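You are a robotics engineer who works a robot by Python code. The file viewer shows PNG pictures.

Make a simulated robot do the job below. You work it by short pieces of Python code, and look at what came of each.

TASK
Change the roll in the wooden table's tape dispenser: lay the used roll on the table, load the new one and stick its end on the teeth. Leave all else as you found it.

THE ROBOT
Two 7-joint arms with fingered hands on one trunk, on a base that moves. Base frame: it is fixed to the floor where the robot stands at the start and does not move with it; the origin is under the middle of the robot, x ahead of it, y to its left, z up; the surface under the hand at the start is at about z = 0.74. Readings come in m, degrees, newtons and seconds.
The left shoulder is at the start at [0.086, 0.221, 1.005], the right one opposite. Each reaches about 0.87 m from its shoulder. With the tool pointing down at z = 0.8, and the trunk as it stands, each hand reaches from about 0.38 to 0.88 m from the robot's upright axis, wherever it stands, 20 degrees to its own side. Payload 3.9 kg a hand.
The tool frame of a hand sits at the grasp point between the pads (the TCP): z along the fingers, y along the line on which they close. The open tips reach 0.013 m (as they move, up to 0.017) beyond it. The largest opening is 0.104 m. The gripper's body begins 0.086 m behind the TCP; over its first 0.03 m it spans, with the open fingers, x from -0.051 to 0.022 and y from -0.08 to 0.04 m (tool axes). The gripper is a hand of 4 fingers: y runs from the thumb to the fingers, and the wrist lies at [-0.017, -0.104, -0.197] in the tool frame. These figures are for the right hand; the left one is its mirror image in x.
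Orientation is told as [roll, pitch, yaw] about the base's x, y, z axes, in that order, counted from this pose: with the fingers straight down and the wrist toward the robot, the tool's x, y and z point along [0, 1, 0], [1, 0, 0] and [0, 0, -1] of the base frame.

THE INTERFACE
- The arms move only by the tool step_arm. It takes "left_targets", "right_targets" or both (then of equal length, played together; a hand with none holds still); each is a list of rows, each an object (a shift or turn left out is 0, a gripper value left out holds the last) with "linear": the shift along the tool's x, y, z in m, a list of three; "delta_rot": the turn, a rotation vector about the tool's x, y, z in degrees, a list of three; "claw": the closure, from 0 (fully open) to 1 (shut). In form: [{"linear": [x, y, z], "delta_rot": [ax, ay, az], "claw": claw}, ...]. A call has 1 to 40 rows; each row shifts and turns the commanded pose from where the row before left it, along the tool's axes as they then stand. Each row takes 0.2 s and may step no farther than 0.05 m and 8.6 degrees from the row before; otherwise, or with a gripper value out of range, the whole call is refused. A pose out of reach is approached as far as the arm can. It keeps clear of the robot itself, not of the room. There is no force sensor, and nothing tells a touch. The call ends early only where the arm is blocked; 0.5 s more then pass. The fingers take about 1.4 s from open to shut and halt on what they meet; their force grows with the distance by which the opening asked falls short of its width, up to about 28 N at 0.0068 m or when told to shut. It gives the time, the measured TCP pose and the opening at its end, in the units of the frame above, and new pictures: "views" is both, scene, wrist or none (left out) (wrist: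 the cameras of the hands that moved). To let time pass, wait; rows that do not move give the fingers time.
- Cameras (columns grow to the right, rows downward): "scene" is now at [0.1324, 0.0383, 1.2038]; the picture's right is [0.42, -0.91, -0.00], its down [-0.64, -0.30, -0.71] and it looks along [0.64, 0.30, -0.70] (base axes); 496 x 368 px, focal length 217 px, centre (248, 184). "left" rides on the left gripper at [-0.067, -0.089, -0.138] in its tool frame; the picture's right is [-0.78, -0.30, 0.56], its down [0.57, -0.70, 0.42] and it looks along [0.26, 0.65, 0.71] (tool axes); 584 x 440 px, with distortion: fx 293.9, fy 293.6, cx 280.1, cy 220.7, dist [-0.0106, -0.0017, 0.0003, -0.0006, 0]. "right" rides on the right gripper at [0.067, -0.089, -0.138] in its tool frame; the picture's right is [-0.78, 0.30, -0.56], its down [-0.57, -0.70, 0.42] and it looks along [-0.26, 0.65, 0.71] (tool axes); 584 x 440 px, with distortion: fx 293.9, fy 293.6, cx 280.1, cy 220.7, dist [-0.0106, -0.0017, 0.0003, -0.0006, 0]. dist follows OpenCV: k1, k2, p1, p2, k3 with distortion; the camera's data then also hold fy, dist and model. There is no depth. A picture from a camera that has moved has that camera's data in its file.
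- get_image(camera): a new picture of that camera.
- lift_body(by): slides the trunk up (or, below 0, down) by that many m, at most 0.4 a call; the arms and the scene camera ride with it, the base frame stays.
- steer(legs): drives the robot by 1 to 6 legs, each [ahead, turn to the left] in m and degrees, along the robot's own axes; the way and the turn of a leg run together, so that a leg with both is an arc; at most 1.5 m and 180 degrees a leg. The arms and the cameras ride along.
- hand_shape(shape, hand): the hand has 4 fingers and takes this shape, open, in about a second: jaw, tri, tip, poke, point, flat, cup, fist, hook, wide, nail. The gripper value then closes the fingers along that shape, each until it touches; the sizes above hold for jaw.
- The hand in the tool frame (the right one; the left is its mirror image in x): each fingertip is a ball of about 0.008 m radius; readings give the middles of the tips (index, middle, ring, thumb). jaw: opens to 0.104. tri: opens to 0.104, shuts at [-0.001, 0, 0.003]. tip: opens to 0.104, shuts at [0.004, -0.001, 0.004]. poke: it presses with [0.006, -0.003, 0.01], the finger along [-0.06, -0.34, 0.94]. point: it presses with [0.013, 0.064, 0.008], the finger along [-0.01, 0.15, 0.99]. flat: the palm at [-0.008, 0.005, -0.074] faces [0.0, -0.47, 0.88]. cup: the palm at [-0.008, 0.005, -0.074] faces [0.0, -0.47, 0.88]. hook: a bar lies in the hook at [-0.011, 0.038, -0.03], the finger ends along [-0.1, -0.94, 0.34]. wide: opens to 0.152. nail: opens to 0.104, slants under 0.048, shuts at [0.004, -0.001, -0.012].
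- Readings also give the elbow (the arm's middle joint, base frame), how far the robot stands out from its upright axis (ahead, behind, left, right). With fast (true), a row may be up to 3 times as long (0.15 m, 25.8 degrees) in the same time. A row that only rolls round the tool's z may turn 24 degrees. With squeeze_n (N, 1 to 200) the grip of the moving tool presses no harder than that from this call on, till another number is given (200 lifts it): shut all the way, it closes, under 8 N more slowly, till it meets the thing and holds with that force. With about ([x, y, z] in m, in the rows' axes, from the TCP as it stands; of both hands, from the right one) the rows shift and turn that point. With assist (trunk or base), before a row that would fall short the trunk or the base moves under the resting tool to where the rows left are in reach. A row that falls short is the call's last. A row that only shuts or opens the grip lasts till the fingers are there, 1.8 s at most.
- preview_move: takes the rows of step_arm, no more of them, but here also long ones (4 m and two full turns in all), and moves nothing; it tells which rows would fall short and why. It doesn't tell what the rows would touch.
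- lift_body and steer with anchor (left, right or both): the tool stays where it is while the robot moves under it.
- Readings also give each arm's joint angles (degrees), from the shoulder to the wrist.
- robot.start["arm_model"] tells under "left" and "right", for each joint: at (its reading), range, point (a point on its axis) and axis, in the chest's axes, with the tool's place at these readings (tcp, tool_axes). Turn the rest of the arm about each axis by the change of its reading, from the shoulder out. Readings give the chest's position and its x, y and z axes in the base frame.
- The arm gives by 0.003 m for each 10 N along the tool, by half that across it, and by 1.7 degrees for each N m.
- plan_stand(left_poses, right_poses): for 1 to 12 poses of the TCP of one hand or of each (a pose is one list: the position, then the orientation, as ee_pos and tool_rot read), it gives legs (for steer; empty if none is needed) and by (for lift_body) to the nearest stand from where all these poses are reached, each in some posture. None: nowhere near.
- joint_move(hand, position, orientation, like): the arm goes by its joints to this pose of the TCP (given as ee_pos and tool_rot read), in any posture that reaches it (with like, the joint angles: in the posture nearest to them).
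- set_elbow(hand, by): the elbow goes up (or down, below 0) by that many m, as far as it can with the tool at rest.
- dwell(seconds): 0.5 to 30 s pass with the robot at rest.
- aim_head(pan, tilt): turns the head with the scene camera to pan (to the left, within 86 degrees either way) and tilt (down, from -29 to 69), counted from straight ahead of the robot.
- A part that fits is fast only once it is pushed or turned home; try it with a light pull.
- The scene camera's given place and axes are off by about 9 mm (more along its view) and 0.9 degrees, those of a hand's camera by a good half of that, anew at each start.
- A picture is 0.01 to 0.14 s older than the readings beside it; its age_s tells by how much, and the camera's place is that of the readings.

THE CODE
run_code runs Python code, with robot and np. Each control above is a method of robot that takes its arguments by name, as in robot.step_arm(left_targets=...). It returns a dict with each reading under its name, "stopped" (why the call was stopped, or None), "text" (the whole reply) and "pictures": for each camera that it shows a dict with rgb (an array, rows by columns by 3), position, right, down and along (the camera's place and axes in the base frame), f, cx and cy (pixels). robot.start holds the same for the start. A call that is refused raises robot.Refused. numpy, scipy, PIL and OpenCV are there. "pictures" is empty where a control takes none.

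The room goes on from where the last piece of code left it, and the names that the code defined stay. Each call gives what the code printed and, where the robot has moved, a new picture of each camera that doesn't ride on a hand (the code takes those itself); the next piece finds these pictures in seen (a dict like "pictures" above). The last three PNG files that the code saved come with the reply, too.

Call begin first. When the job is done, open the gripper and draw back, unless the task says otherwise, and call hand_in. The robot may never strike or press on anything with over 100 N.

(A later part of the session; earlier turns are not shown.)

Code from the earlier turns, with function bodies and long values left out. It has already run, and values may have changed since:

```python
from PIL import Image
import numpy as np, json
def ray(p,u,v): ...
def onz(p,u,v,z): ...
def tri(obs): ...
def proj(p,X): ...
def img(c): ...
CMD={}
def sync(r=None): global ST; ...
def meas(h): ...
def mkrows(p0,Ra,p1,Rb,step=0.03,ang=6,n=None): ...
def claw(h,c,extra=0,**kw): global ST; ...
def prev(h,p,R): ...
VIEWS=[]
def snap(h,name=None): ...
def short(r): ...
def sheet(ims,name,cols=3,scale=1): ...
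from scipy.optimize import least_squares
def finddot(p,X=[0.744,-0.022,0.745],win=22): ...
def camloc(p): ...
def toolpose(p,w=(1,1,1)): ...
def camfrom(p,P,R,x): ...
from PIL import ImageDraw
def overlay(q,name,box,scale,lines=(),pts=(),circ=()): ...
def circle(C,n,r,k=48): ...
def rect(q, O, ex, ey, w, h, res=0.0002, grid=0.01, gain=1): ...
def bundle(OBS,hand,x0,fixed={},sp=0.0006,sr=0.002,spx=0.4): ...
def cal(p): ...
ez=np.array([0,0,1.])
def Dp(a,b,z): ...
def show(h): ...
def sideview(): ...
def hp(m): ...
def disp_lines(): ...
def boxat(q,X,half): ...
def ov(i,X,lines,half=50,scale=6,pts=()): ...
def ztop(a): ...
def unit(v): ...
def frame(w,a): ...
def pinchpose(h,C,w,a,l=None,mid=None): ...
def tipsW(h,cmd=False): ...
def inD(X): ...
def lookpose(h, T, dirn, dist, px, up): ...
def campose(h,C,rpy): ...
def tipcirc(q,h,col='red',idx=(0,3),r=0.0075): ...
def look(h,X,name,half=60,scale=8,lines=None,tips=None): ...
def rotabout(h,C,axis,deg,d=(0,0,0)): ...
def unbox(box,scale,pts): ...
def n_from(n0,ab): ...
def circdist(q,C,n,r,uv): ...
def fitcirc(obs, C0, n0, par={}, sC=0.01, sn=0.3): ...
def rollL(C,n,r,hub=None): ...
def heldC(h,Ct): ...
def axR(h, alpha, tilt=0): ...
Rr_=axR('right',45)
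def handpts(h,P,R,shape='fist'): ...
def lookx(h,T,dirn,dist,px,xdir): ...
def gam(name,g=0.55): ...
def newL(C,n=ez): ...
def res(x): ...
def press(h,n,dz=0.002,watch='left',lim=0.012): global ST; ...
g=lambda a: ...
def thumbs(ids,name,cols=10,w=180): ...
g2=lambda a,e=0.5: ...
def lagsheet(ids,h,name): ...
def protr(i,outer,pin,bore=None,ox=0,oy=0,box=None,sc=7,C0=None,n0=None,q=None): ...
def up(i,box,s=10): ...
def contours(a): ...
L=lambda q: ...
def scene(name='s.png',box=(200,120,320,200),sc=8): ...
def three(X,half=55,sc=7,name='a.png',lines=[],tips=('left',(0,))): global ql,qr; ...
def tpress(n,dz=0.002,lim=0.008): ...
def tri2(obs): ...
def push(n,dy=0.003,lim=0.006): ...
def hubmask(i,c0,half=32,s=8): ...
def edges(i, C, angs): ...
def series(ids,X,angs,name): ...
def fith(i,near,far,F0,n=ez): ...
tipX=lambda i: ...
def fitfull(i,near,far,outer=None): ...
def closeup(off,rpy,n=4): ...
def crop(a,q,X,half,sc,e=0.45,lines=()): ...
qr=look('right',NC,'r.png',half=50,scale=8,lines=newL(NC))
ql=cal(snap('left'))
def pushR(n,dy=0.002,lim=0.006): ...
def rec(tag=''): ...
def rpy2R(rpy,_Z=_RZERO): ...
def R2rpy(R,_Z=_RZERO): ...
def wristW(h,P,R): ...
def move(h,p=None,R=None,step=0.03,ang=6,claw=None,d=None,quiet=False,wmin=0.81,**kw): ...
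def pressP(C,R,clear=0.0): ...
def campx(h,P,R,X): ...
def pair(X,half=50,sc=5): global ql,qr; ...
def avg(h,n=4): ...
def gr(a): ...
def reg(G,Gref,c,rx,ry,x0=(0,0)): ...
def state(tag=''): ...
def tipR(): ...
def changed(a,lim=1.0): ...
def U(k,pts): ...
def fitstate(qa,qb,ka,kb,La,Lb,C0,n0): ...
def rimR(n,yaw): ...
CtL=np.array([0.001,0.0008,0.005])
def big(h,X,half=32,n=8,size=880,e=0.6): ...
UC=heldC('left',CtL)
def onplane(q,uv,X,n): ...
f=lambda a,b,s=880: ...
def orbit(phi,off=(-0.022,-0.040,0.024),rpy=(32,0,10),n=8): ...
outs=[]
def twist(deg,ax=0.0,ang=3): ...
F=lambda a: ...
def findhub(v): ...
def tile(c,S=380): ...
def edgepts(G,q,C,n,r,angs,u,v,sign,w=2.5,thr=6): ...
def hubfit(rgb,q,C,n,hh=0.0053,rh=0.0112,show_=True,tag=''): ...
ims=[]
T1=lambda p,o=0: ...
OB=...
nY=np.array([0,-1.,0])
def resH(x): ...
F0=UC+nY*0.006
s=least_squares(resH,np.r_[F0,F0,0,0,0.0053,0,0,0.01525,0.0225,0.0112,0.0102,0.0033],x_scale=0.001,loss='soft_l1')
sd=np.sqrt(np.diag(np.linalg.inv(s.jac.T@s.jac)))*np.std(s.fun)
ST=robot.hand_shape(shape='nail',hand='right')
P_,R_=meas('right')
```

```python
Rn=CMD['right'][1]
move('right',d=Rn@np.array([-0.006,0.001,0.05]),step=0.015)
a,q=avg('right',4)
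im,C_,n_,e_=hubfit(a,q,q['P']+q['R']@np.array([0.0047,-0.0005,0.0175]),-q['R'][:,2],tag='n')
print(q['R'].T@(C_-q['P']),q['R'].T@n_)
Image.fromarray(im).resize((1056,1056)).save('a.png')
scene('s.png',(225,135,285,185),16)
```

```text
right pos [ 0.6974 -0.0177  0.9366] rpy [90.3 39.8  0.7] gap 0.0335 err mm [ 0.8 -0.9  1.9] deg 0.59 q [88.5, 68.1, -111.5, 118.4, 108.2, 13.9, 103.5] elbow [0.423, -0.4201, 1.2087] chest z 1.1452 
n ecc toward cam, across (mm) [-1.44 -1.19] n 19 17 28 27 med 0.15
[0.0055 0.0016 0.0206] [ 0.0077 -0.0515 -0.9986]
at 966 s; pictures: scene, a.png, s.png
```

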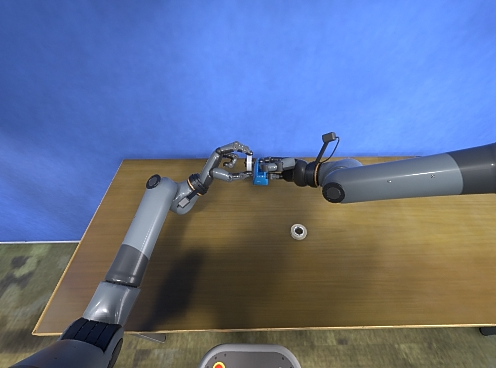

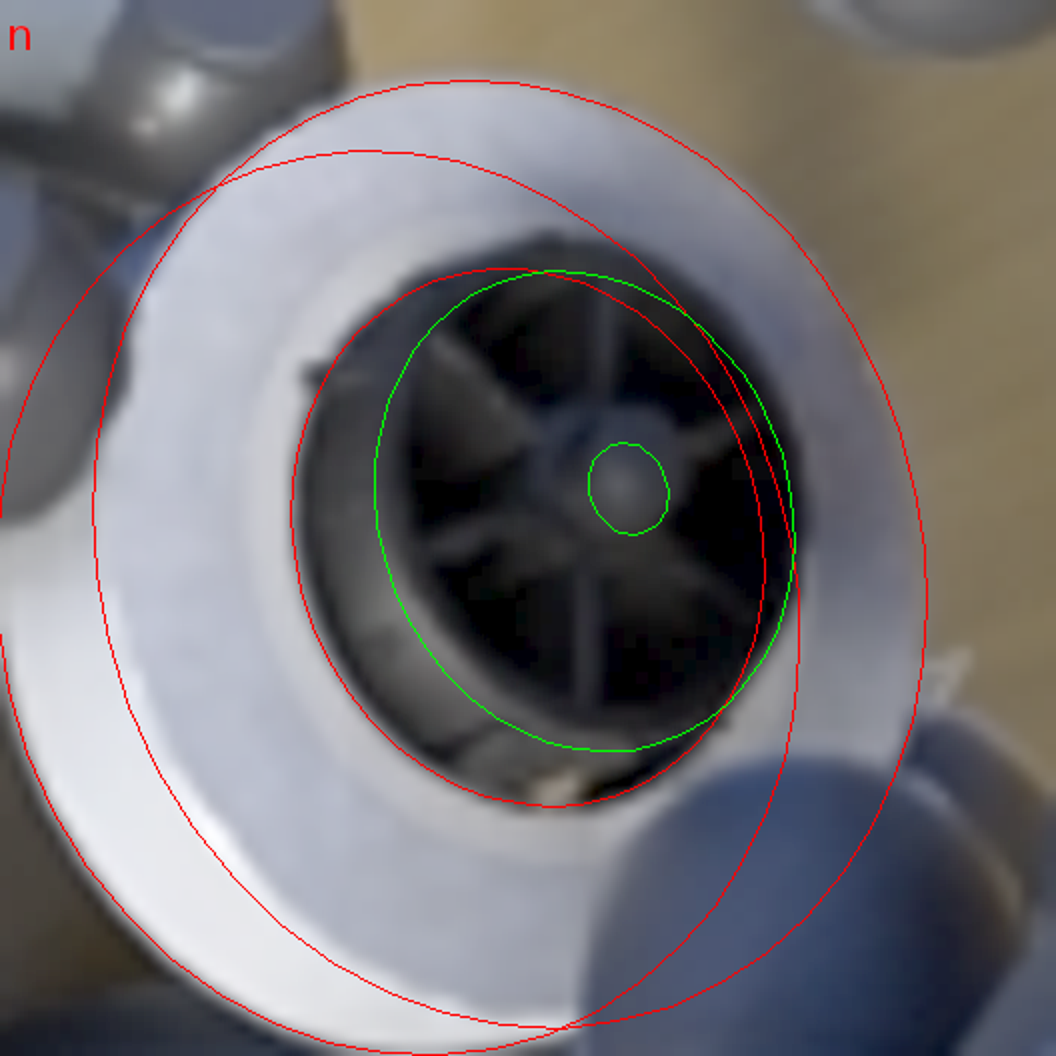

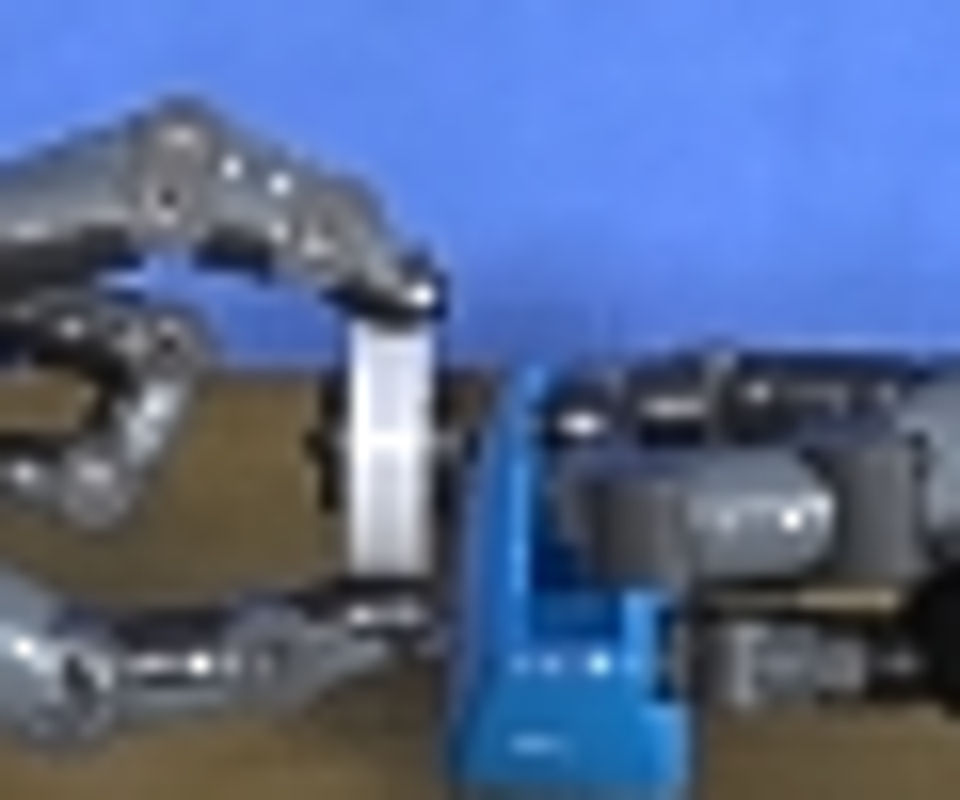

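```python
move('right',d=Rn@np.array([0.0005,0.0025,0.008]),step=0.005,quiet=True)
move('right',d=Rn@np.array([0,0,0.0075]),step=0.003);show('left')
ims=pair(UC,55,6)
claw('right',1.0,extra=3,squeeze_n=10)
ims+=pair(UC,55,6);sheet(ims,'a.png',2)
scene('s.png',(225,135,285,185),16)
```

```text
right pos [ 0.6977 -0.001   0.9357] rpy [90.3 39.8  0.6] gap 0.0335 err mm [-1.1  0.3  2.2] deg 0.51 q [91.0, 64.7, -112.8, 117.2, 115.0, 15.1, 99.4] elbow [0.4344, -0.4056, 1.215] chest z 1.1452 
left pos [0.7021 0.0088 0.9433] rpy [-89.6 -44.4  -0.2] gap 0.0349 err mm [ 2.9 -0.7 -3.7] deg 0.67 q [12.7, 13.7, -6.4, 90.9, 128.2, -50.3, -44.1] elbow [0.2964, 0.2832, 0.8749] chest z 1.1452 
right gap 0.0174 tips [[0.0088, 0.0148, -0.0111], [-0.0103, -0.0029, -0.0513], [-0.0298, -0.007, -0.0612], [0.0001, -0.0192, -0.0128]] None
at 970 s; pictures: scene, a.png, s.png
```

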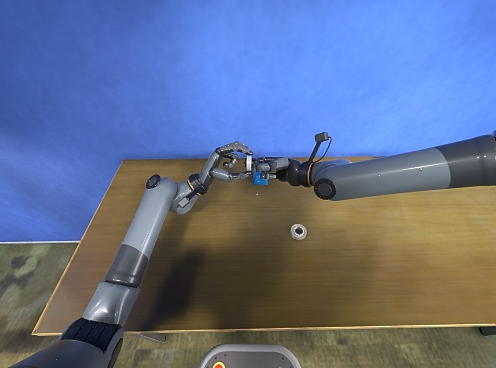

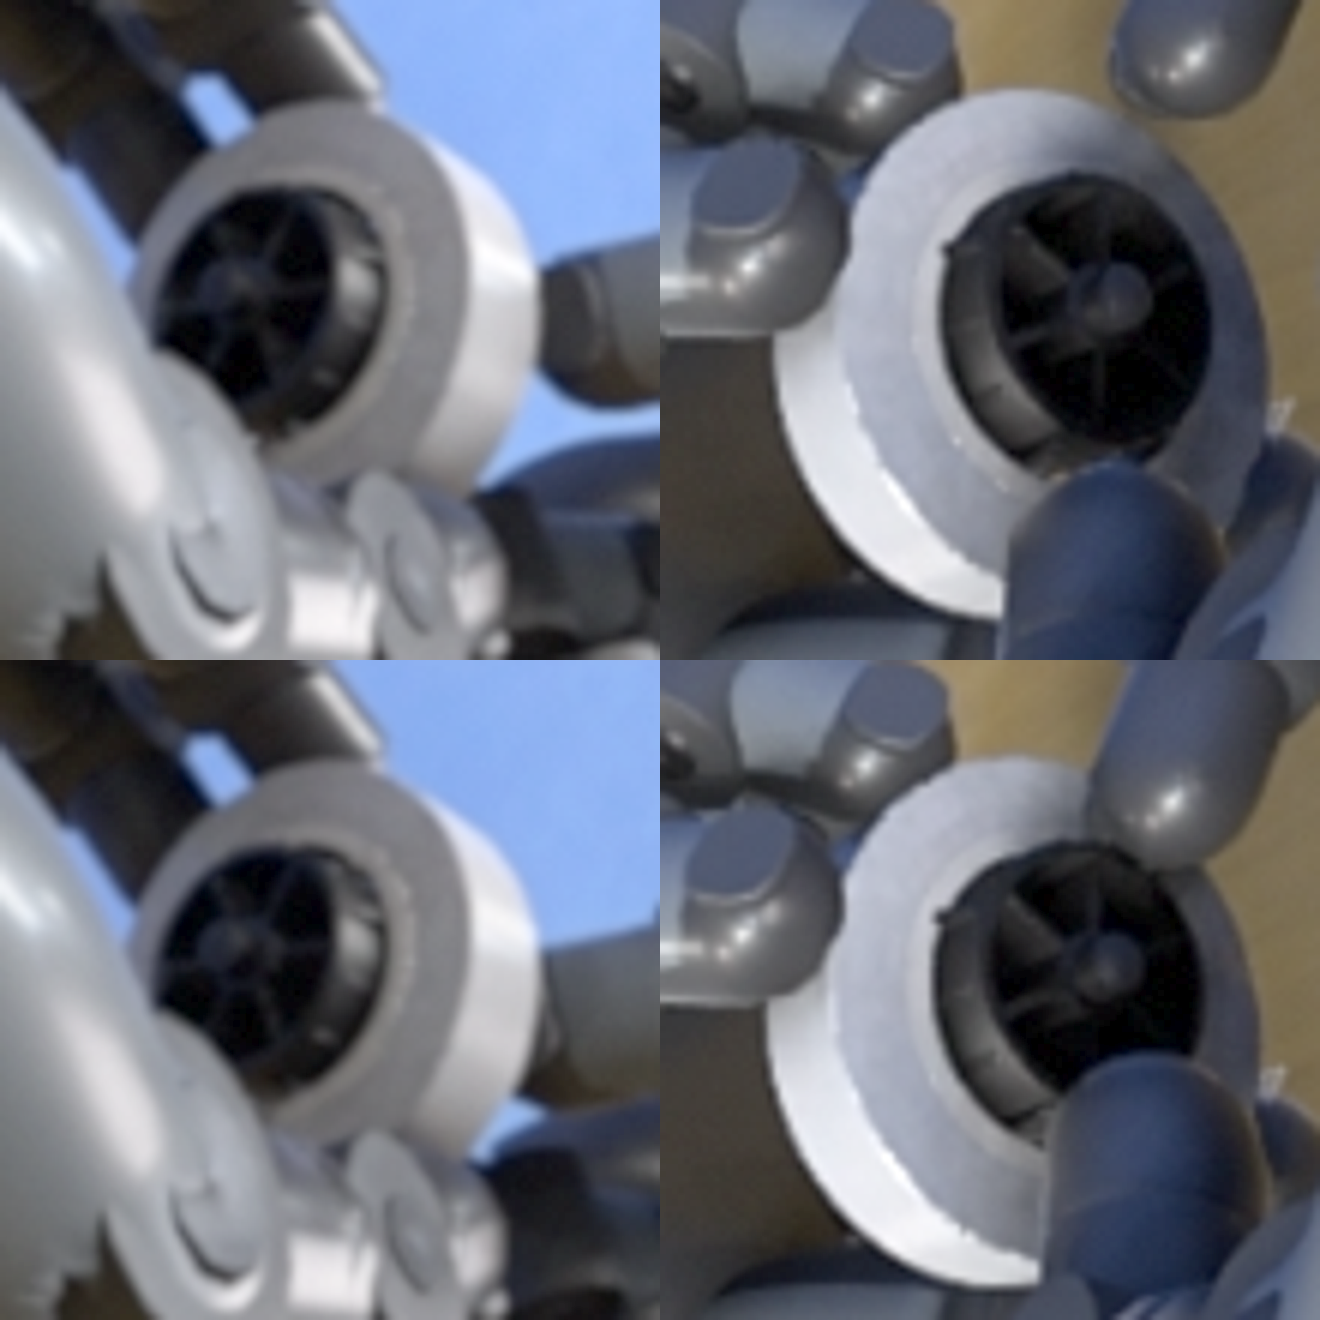

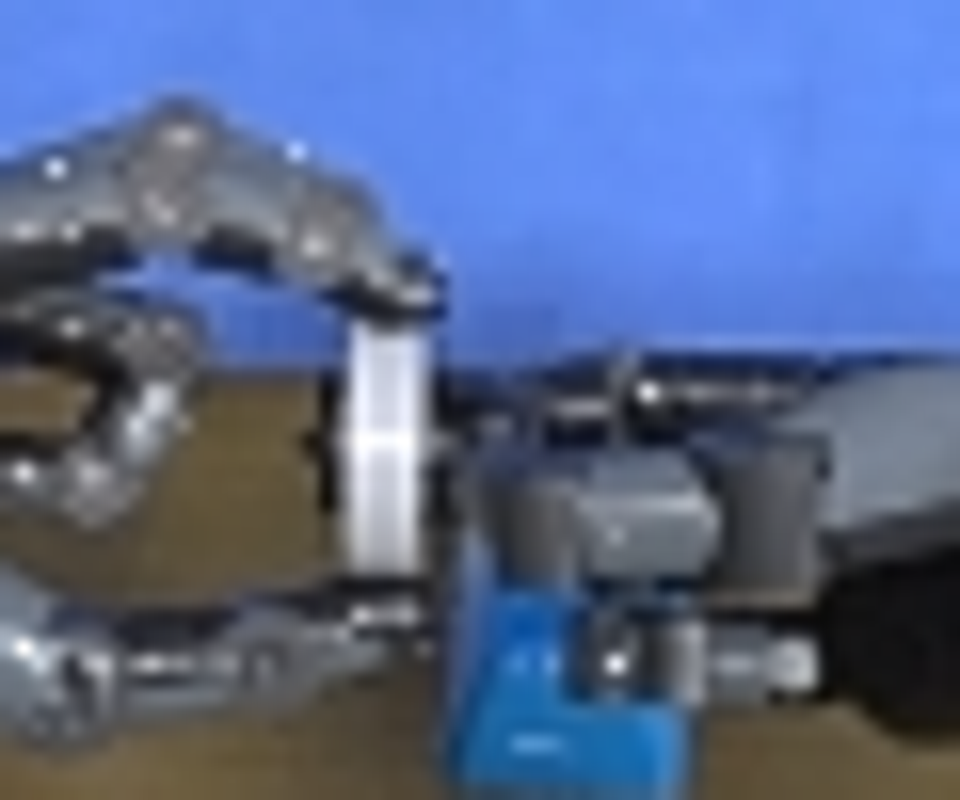

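```python
claw('right',0.70,extra=1)
move('right',d=Rn@np.array([0,0,0.003]),step=0.0015);show('left')
claw('right',1.0,extra=3,squeeze_n=18)
ims=[pair(UC,45,5)]
AXt=np.array([0.0045,-0.002,0.0])
twist(-8,-0.001);ims.append(pair(UC,45,5));print(ST['right_fingertips'][0],ST['right_fingertips'][3])
twist(-8,-0.002);ims.append(pair(UC,45,5));print(ST['right_fingertips'][0],ST['right_fingertips'][3]);show('left')
sheet([i[0] for i in ims]+[i[1] for i in ims],'a.png',3,1.25)
```

```text
right gap 0.0306 tips [[0.0093, 0.0221, -0.0107], [-0.0104, -0.0035, -0.0465], [-0.0299, -0.0065, -0.0554], [0.0005, -0.0245, -0.0134]] None
right pos [0.6995 0.0024 0.9366] rpy [90.3 39.8  0.6] gap 0.0308 err mm [0.7 0.7 3.1] deg 0.51 q [91.4, 64.2, -113.0, 117.1, 115.9, 15.3, 98.9] elbow [0.4354, -0.406, 1.2175] chest z 1.1452 
left pos [0.7021 0.0089 0.9433] rpy [-89.6 -44.5  -0.2] gap 0.0348 err mm [ 2.9 -0.6 -3.7] deg 0.58 q [12.7, 13.7, -6.4, 90.9, 128.2, -50.3, -44.1] elbow [0.2961, 0.28, 0.8767] chest z 1.1452 
right gap 0.0172 tips [[0.008, 0.015, -0.0109], [-0.0112, -0.0026, -0.0555], [-0.0304, -0.0059, -0.0624], [0.0004, -0.0188, -0.013]] None
right pos [0.7003 0.0009 0.9362] rpy [90.2 32.1  0.4] gap 0.0171 err mm [0.8 0.2 2.9] deg 0.35 q [90.9, 63.2, -114.4, 116.9, 116.8, 21.7, 91.2] elbow [0.439, -0.4007, 1.2114] chest z 1.1452 
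[0.0083, 0.0142, -0.0118] [0.0004, -0.0188, -0.013]
right pos [ 0.7002 -0.0008  0.9354] rpy [90.1 24.1  0.1] gap 0.0167 err mm [0.  0.5 2.1] deg 0.15 q [89.3, 61.9, -115.6, 116.3, 116.0, 28.7, 84.2] elbow [0.4443, -0.3992, 1.2083] chest z 1.1479 
[0.0083, 0.0142, -0.0118] [-0.0005, -0.0191, -0.0129]
left pos [0.7007 0.0068 0.9446] rpy [-89.7 -44.8  -0.3] gap 0.0342 err mm [ 1.5 -2.7 -2.4] deg 0.3 q [12.7, 13.3, -6.2, 90.2, 128.3, -50.9, -44.8] elbow [0.2966, 0.2811, 0.8793] chest z 1.1479
at 976 s; pictures: scene, a.png
```

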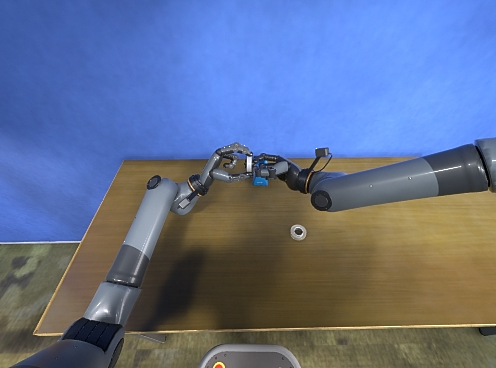

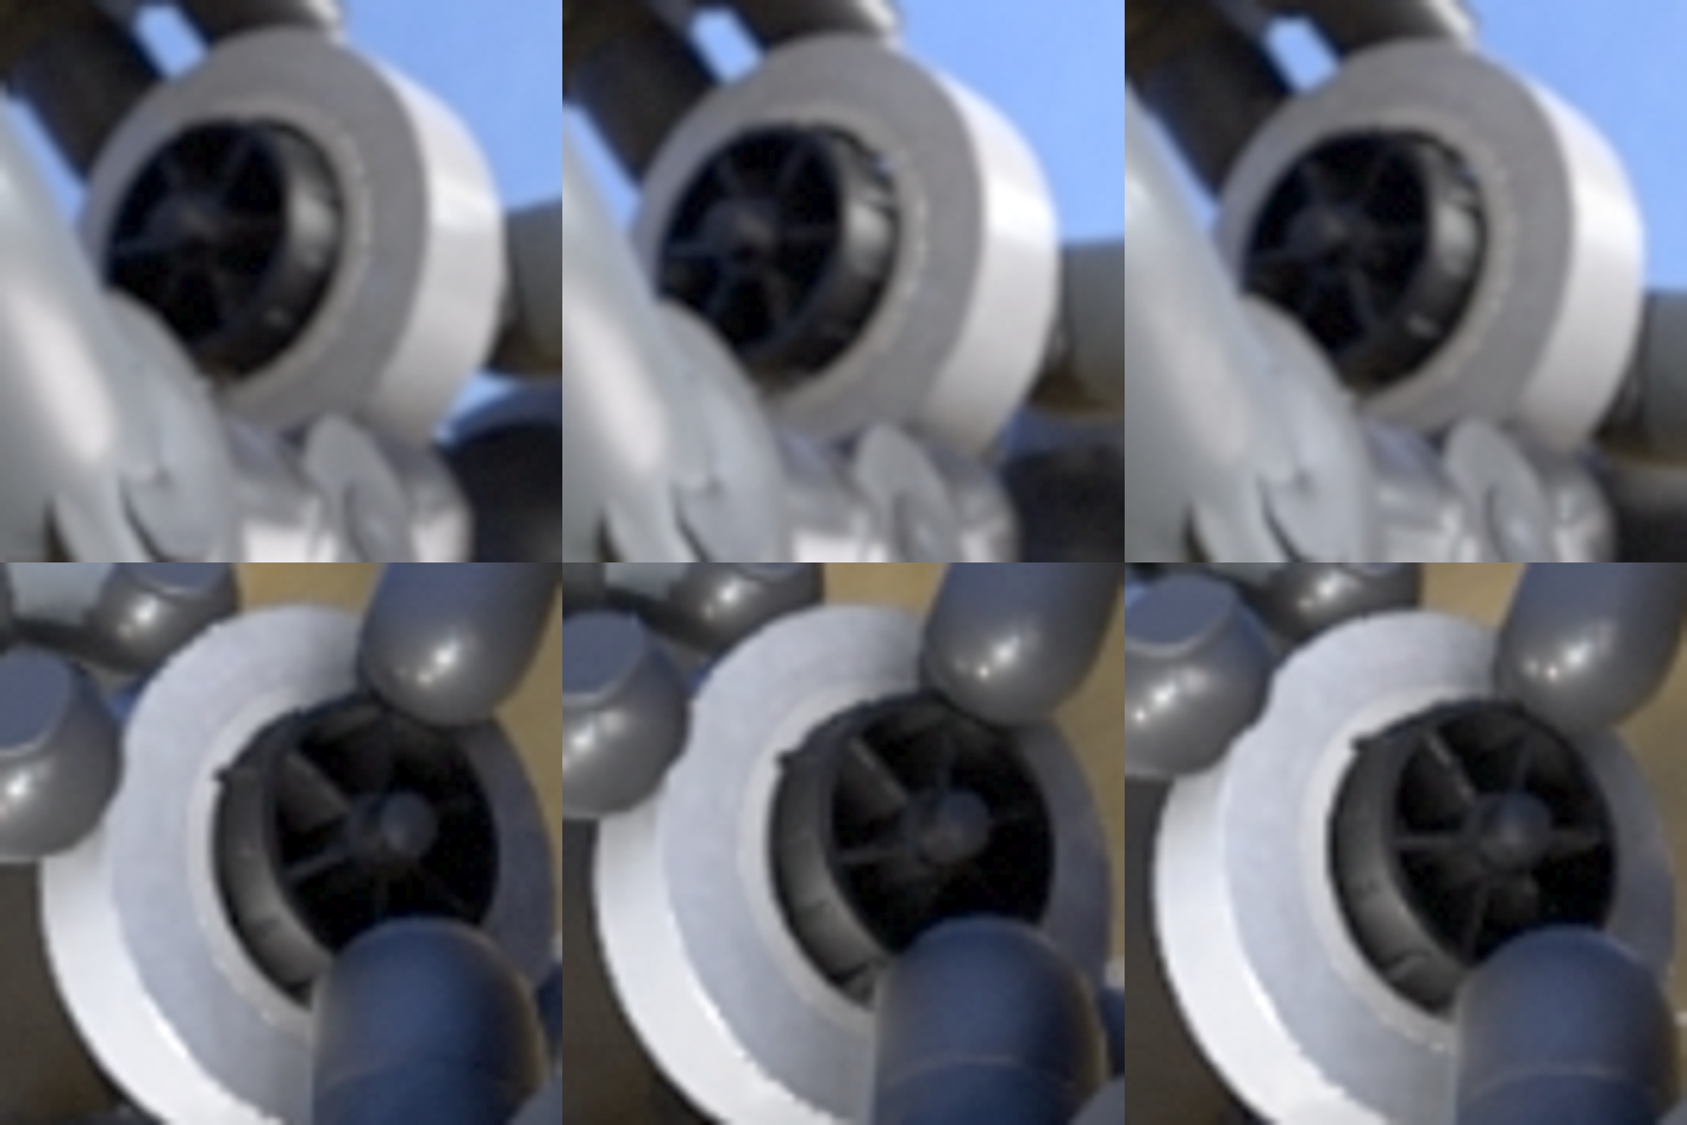

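```python
ims=[]
for k in range(5):
    move('right',d=CMD['right'][1][:,2]*-0.0015,quiet=True)
    p_=pair(UC,45,5)
    print(k,'gap',ST['right_finger_gap'],'right err y',round((qr['P']-CMD['right'][0])[1]*1000,1),'left err y',round((ql['P']-CMD['left'][0])[1]*1000,1),ST['left_finger_gap'])
    if k in(0,2,4) or ST['right_finger_gap']<0.012: ims.append(p_)
    if ST['right_finger_gap']<0.012: break
sheet([i[0] for i in ims]+[i[1] for i in ims],'a.png',len(ims),1.25)
```

```text
0 gap 0.0161 right err y -0.2 left err y -4.5 0.0353
1 gap 0.0156 right err y 0.2 left err y -4.9 0.0337
2 gap 0.0155 right err y 1.0 left err y -5.1 0.0339
3 gap 0.0153 right err y 2.9 left err y -4.9 0.0339
4 gap 0.0003 right err y 1.2 left err y -3.4 0.0348
at 980 s; pictures: scene, a.png
```

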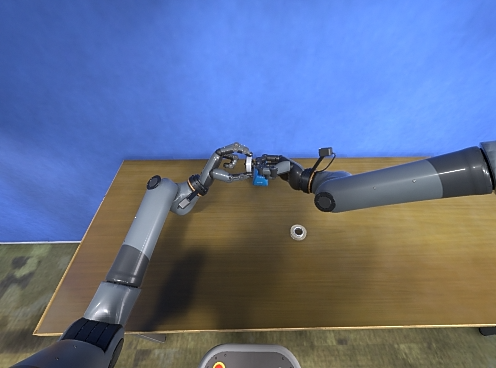

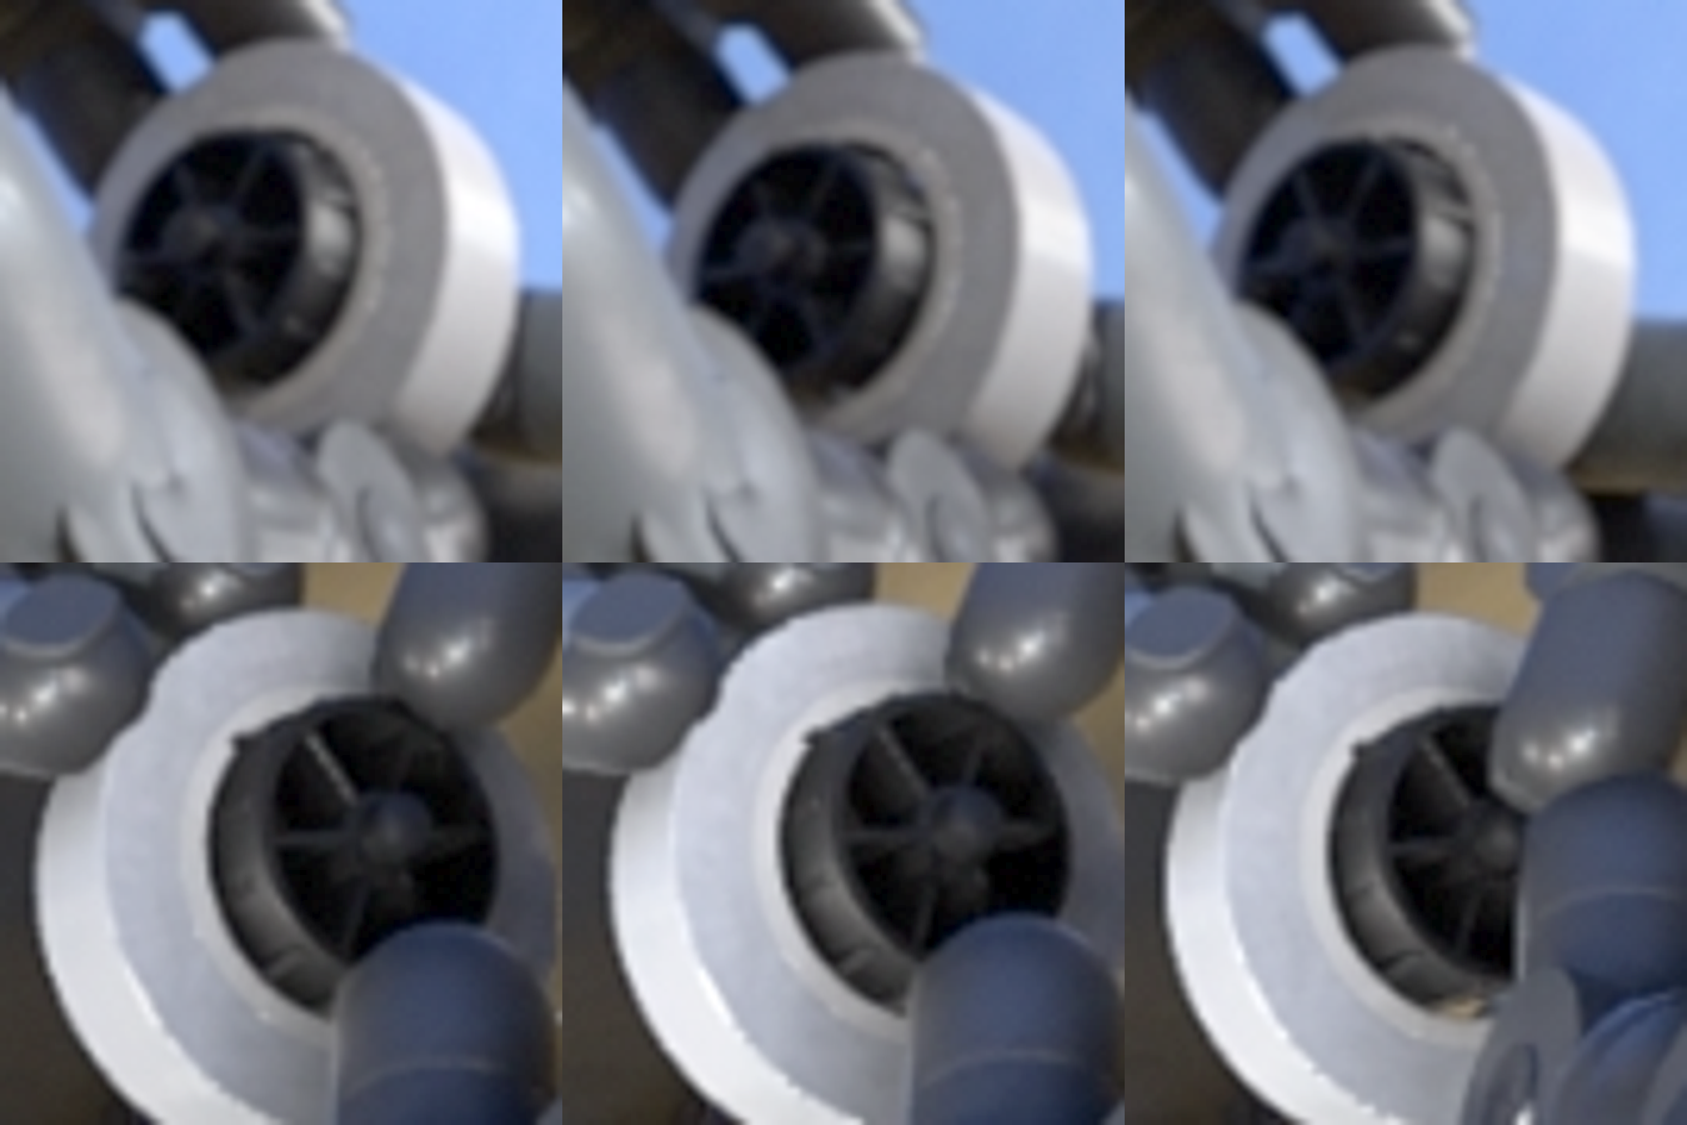

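```python
move('right',d=[0,-0.05,0],step=0.015,quiet=True)
move('right',d=[0,-0.07,0],quiet=True)
ST=robot.hand_shape(shape='fist',hand='right')
claw('left',1.0,extra=0,squeeze_n=8)
TP=np.array([0.68,0.04,0.7555])
azl=np.radians(-62);wl=np.array([np.cos(azl),np.sin(azl),0])
NL=unit(ez*np.cos(np.radians(20))-wl*np.sin(np.radians(20)))
Rsd=rimR(NL,-15);print(R2rpy(Rsd))
Rlp0=frame(wl-NL*(wl@NL),-NL);Rlp1=frame(wl,-ez)
prev('left',TP+[0,0,0.08],Rsd)
prev('right',TP+[-0.01,-0.14,0.075],[62,-15,-10])
```

```text
left gap 0.0353 tips [[-0.0088, 0.0254, 0.0044], [0.0105, 0.0243, 0.0039], [0.0305, -0.0042, -0.0632], [-0.0022, -0.0297, 0.003]] None
[-15.3092 -13.0269 -11.4691]
every row is in reach
left fingertips at the last pose, as now bent (base frame): [[0.704, 0.025, 0.837], [0.708, 0.044, 0.832], [0.675, 0.087, 0.885], [0.654, 0.043, 0.824]]
every row is in reach
right fingertips at the last pose, as now bent (base frame): [[0.651, -0.142, 0.864], [0.652, -0.151, 0.847], [0.651, -0.166, 0.833], [0.68, -0.108, 0.864]]
at 985 s; pictures: scene
```

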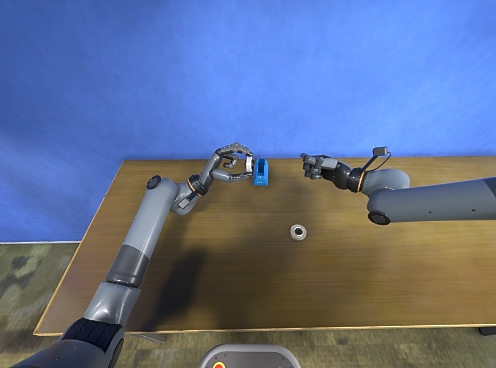

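```python
Rsd=rpy2R([-20,0,-10]);NL=-Rsd[:,2]
move('left',[0.69,0.05,0.90],[-55,-20,-5])
move('left',TP-Rsd@CtL+[0,0,0.05],Rsd)
move('right',[0.69,-0.13,0.90],[70,10,0],quiet=True)
move('right',TP+[-0.005,-0.115,0.068],[62,-15,-10])
move('left',TP-Rsd@CtL+[0,0,0.010],Rsd,step=0.01)
UC=heldC('left',CtL)
three(UC,60,7,'a.png',lines=rollL(UC,NL,0.0225),tips=None)
```

```text
left pos [0.6925 0.0486 0.8976] rpy [-54.5 -19.6  -5.2] gap 0.0353 err mm [ 2.5 -1.4 -2.4] deg 0.62 q [8.2, 40.1, -27.6, 118.1, 52.7, -25.8, 39.3] elbow [0.2692, 0.3946, 0.9249] chest z 1.1485 
left pos [0.6821 0.0398 0.8079] rpy [-19.8   0.5 -10.1] gap 0.0353 err mm [ 2.8 -1.1 -2.6] deg 0.55 q [21.2, 34.1, -40.6, 112.5, 27.0, -63.5, 51.8] elbow [0.3306, 0.3587, 0.9227] chest z 1.1485 
right pos [ 0.6758 -0.0752  0.826 ] rpy [ 62.1 -14.9  -9.8] gap 0.0003 err mm [ 0.8 -0.2  2.5] deg 0.27 q [74.4, 64.4, -114.1, 118.0, 127.8, 46.4, 18.4] elbow [0.425, -0.425, 1.1497] chest z 1.145 
left pos [0.6807 0.0396 0.767 ] rpy [-19.9   0.5 -10.1] gap 0.0353 err mm [ 1.4 -1.3 -3.5] deg 0.52 q [19.2, 33.3, -42.7, 108.5, 24.6, -58.2, 51.3] elbow [0.3223, 0.3559, 0.9148] chest z 1.1449
at 993 s; pictures: scene, a.png
```

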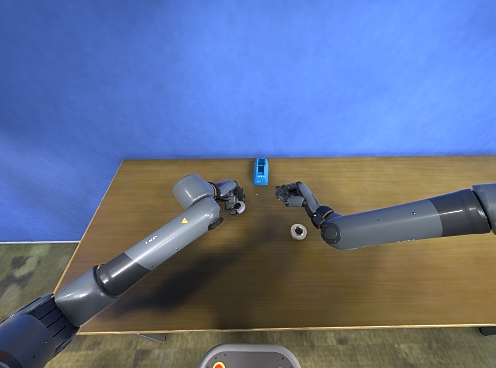

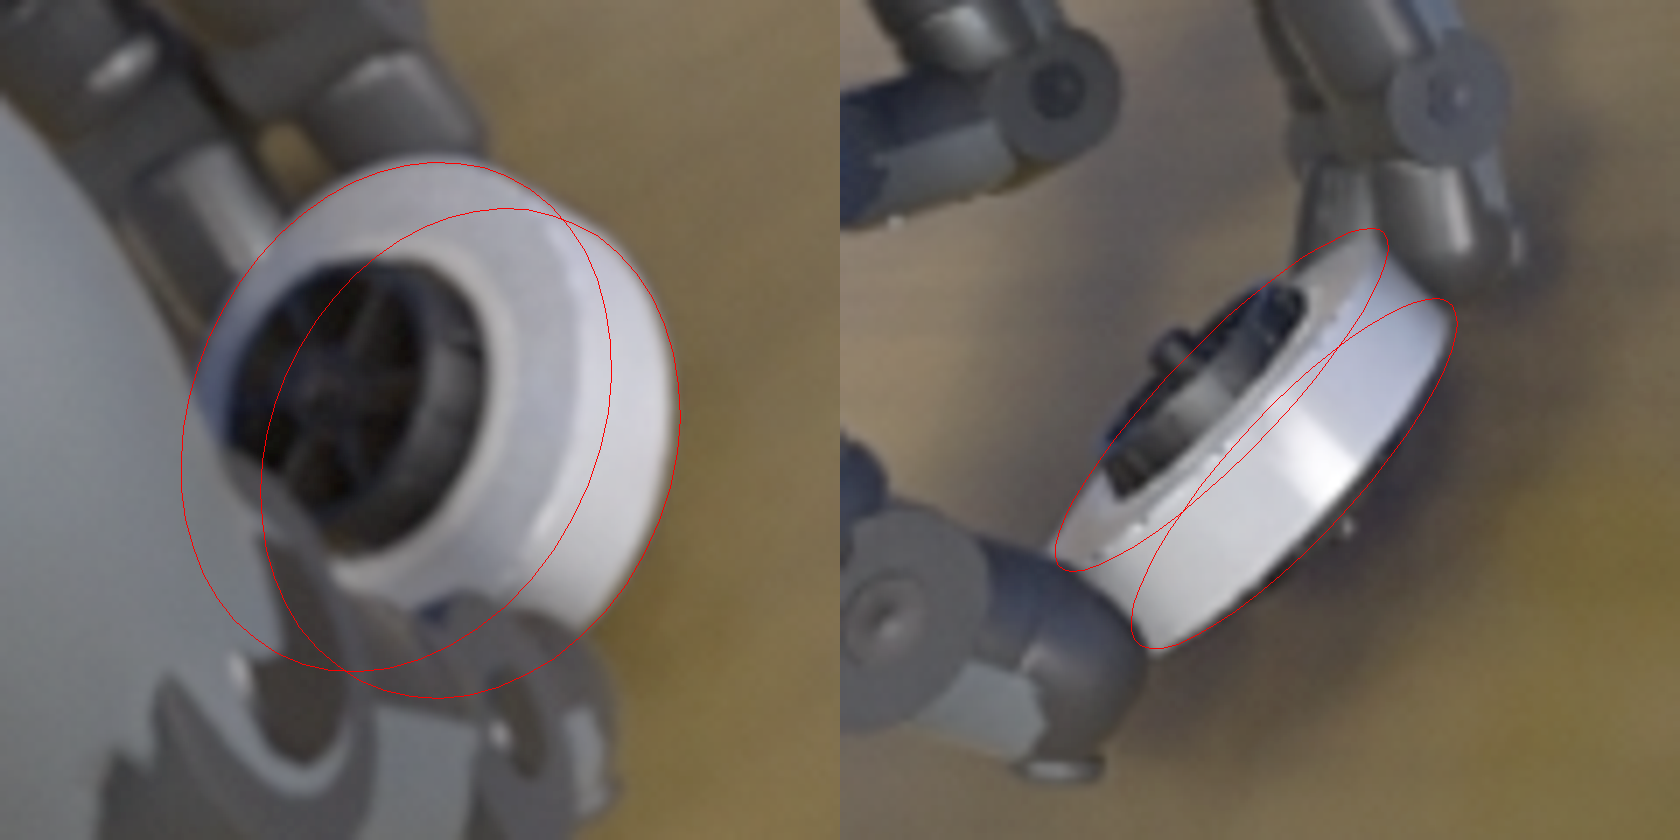

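```python
move('left',d=[0,0,-0.0062],step=0.002)
claw('left',0.52,extra=2)
move('left',d=NL*0.018,step=0.004,quiet=True)
claw('left',0.75,extra=2,squeeze_n=200)
UC=UC+[0,0,-0.0062]
three(UC,60,7,'a.png',lines=rollL(UC,NL,0.022),tips=('left',(0,1,3)))
```

```text
left pos [0.6804 0.0405 0.763 ] rpy [-19.9   0.4 -10.1] gap 0.0355 err mm [ 1.1 -0.4 -1.3] deg 0.42 q [19.0, 33.0, -42.9, 107.7, 24.2, -57.4, 51.1] elbow [0.3218, 0.3538, 0.914] chest z 1.1449 
left gap 0.0501 tips [[-0.0098, 0.0331, 0.0041], [0.0101, 0.0331, 0.0048], [0.0301, -0.0072, -0.0543], [-0.0002, -0.0348, 0.0027]] None
left gap 0.0236 tips [[-0.0092, 0.0203, 0.0037], [0.0107, 0.0206, 0.0033], [0.0301, -0.0072, -0.0543], [0.0, -0.0212, 0.0035]] None
at 999 s; pictures: scene, a.png
```

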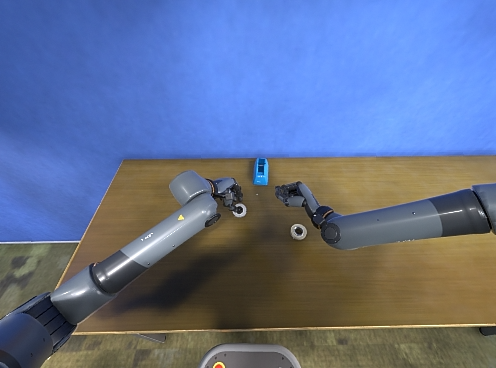

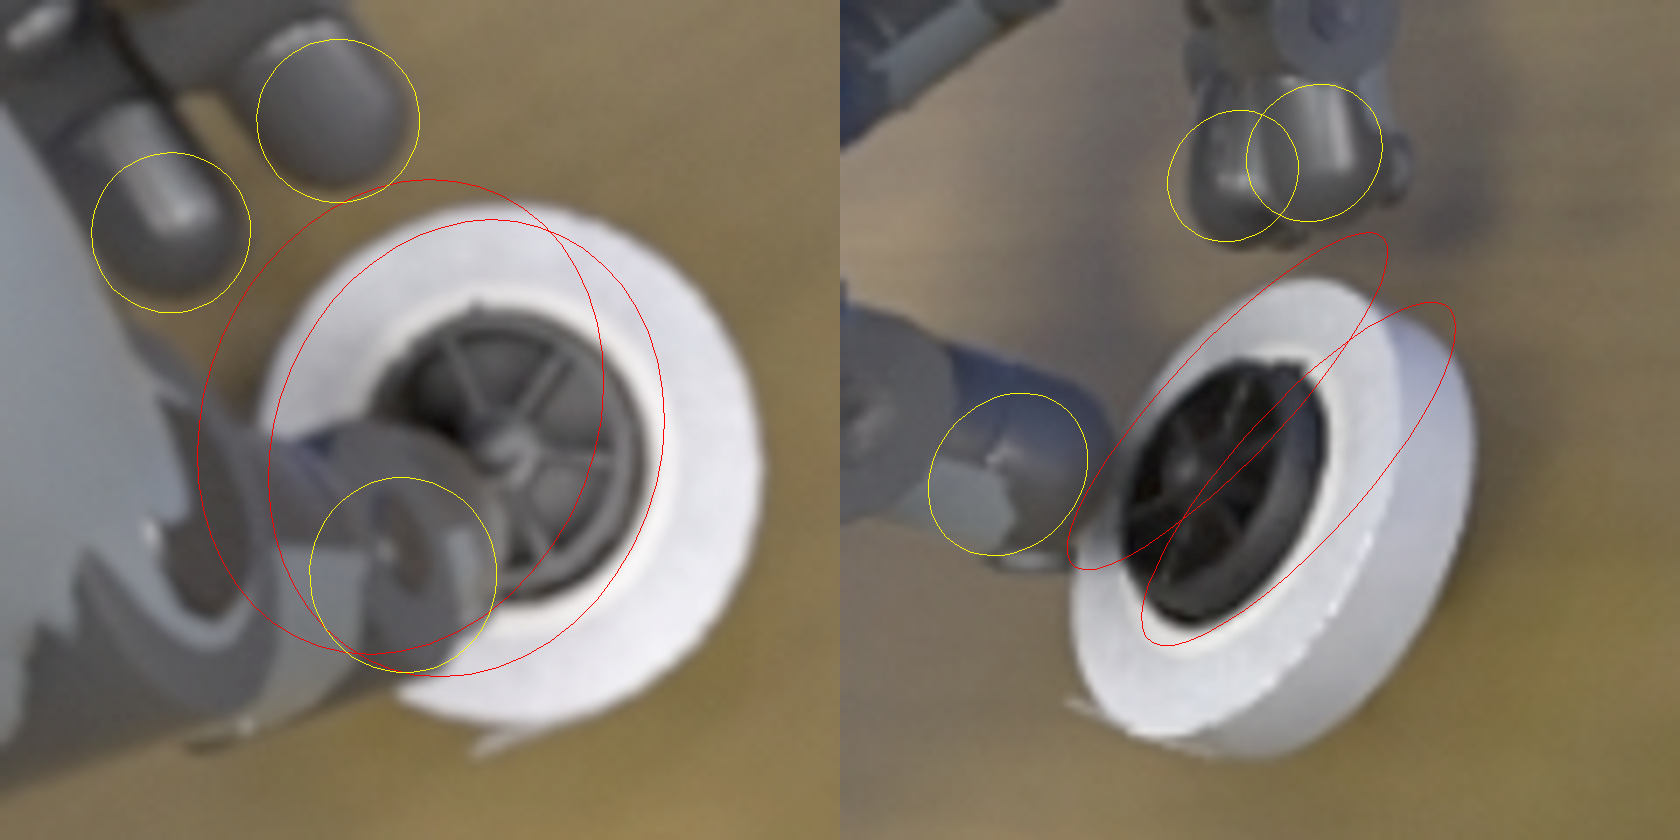

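```python
bl=boxat(ql,UC,60);br=boxat(qr,UC,60)
pl=unbox(bl,7,[(520,200),(660,250),(740,350),(762,470),(720,610),(620,700),(500,722),(400,695),(262,410),(310,290),(400,222)])
pr=unbox(br,7,np.array([(1310,279),(1380,310),(1403,400),(1380,520),(1310,640),(1220,720),(1140,735),(1075,640),(1150,385),(1230,305)])-[840,0])
pr2=unbox(br,7,np.array([(1477,450),(1440,580),(1360,700),(1260,757)])-[840,0])
UC,UN,par=fitcirc([(ql,pl,0.006,'r'),(qr,pr,0.006,'r'),(qr,pr2,-0.006,'r')],UC+[-0.003,-0.008,0],unit([-0.2,-0.3,1]),{'r':0.0225},sC=0.01,sn=0.4)
print('tilt',np.degrees(np.arccos(UN[2])),np.degrees(np.arctan2(UN[1],UN[0])))
move('left',d=[0,0.0,0.03],step=0.01,quiet=True)
move('left',d=[0,0.08,0.06],quiet=True)
```

```text
C [0.6745 0.0333 0.7538] n [-0.3728  0.138   0.9176] {'r': 0.023} rms px 0.83 sd mm [0.3 0.2 0.2] deg [1.6 0.9]
tilt 23.423449578638625 159.6833473287557
at 1001 s; pictures: scene
```

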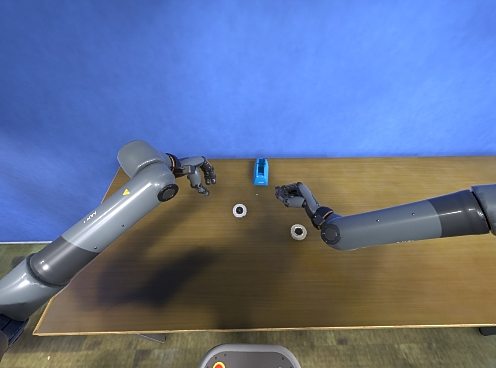

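```python
three(UC,45,9,'a.png',lines=rollL(UC,UN,0.0225,[0.0113]),tips=None)
```

```text
at 1001 s; pictures: a.png
```

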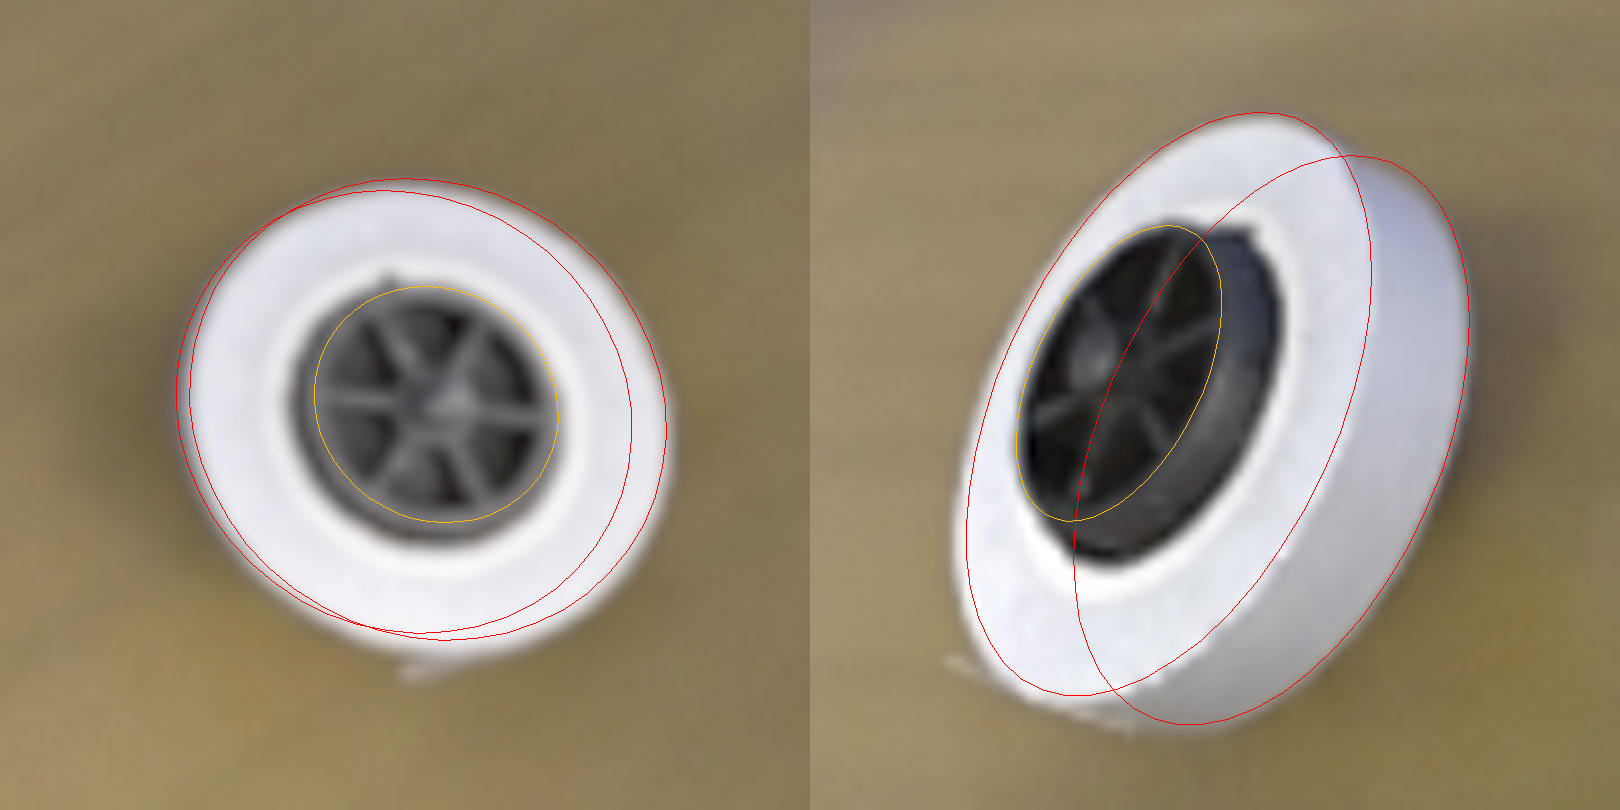

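```python
UC=np.array([0.6735,0.033,0.7548]);azl=np.radians(-15);wl=np.array([np.cos(azl),np.sin(azl),0])
UN=unit(ez*np.cos(np.radians(21))-wl*np.sin(np.radians(21)))
Rlp0=frame(wl-UN*(wl@UN),-UN);Rlp1=frame(wl,-ez)
def pressL(C,R,clear=0.0): return C-R@np.array([0.0012,0.0005,0.0165+clear])
offL=np.array([0.002,-0.001,-0.002])
move('left',pressL(UC,Rlp0,0.06)-offL,Rlp0)
move('left',pressL(UC,Rlp0,0.018)-offL,Rlp0,step=0.012)
three(UC,55,7,'a.png',lines=rollL(UC,UN,0.0225,[0.0113]),tips=('left',(0,1,3)))
```

```text
left pos [0.6464 0.0404 0.8243] rpy [  0.5 -20.5 -15.1] gap 0.024 err mm [ 2.1  0.3 -3.7] deg 0.69 q [11.5, 34.2, -51.0, 121.0, -14.9, -60.8, 55.7] elbow [0.2793, 0.3633, 0.9051] chest z 1.1464 
left pos [0.66   0.0356 0.786 ] rpy [  0.5 -20.5 -15.1] gap 0.024 err mm [ 1.2 -0.6 -2.8] deg 0.69 q [11.5, 32.6, -52.3, 112.9, -18.0, -54.6, 58.7] elbow [0.279, 0.3564, 0.8979] chest z 1.148
at 1004 s; pictures: scene, a.png
```

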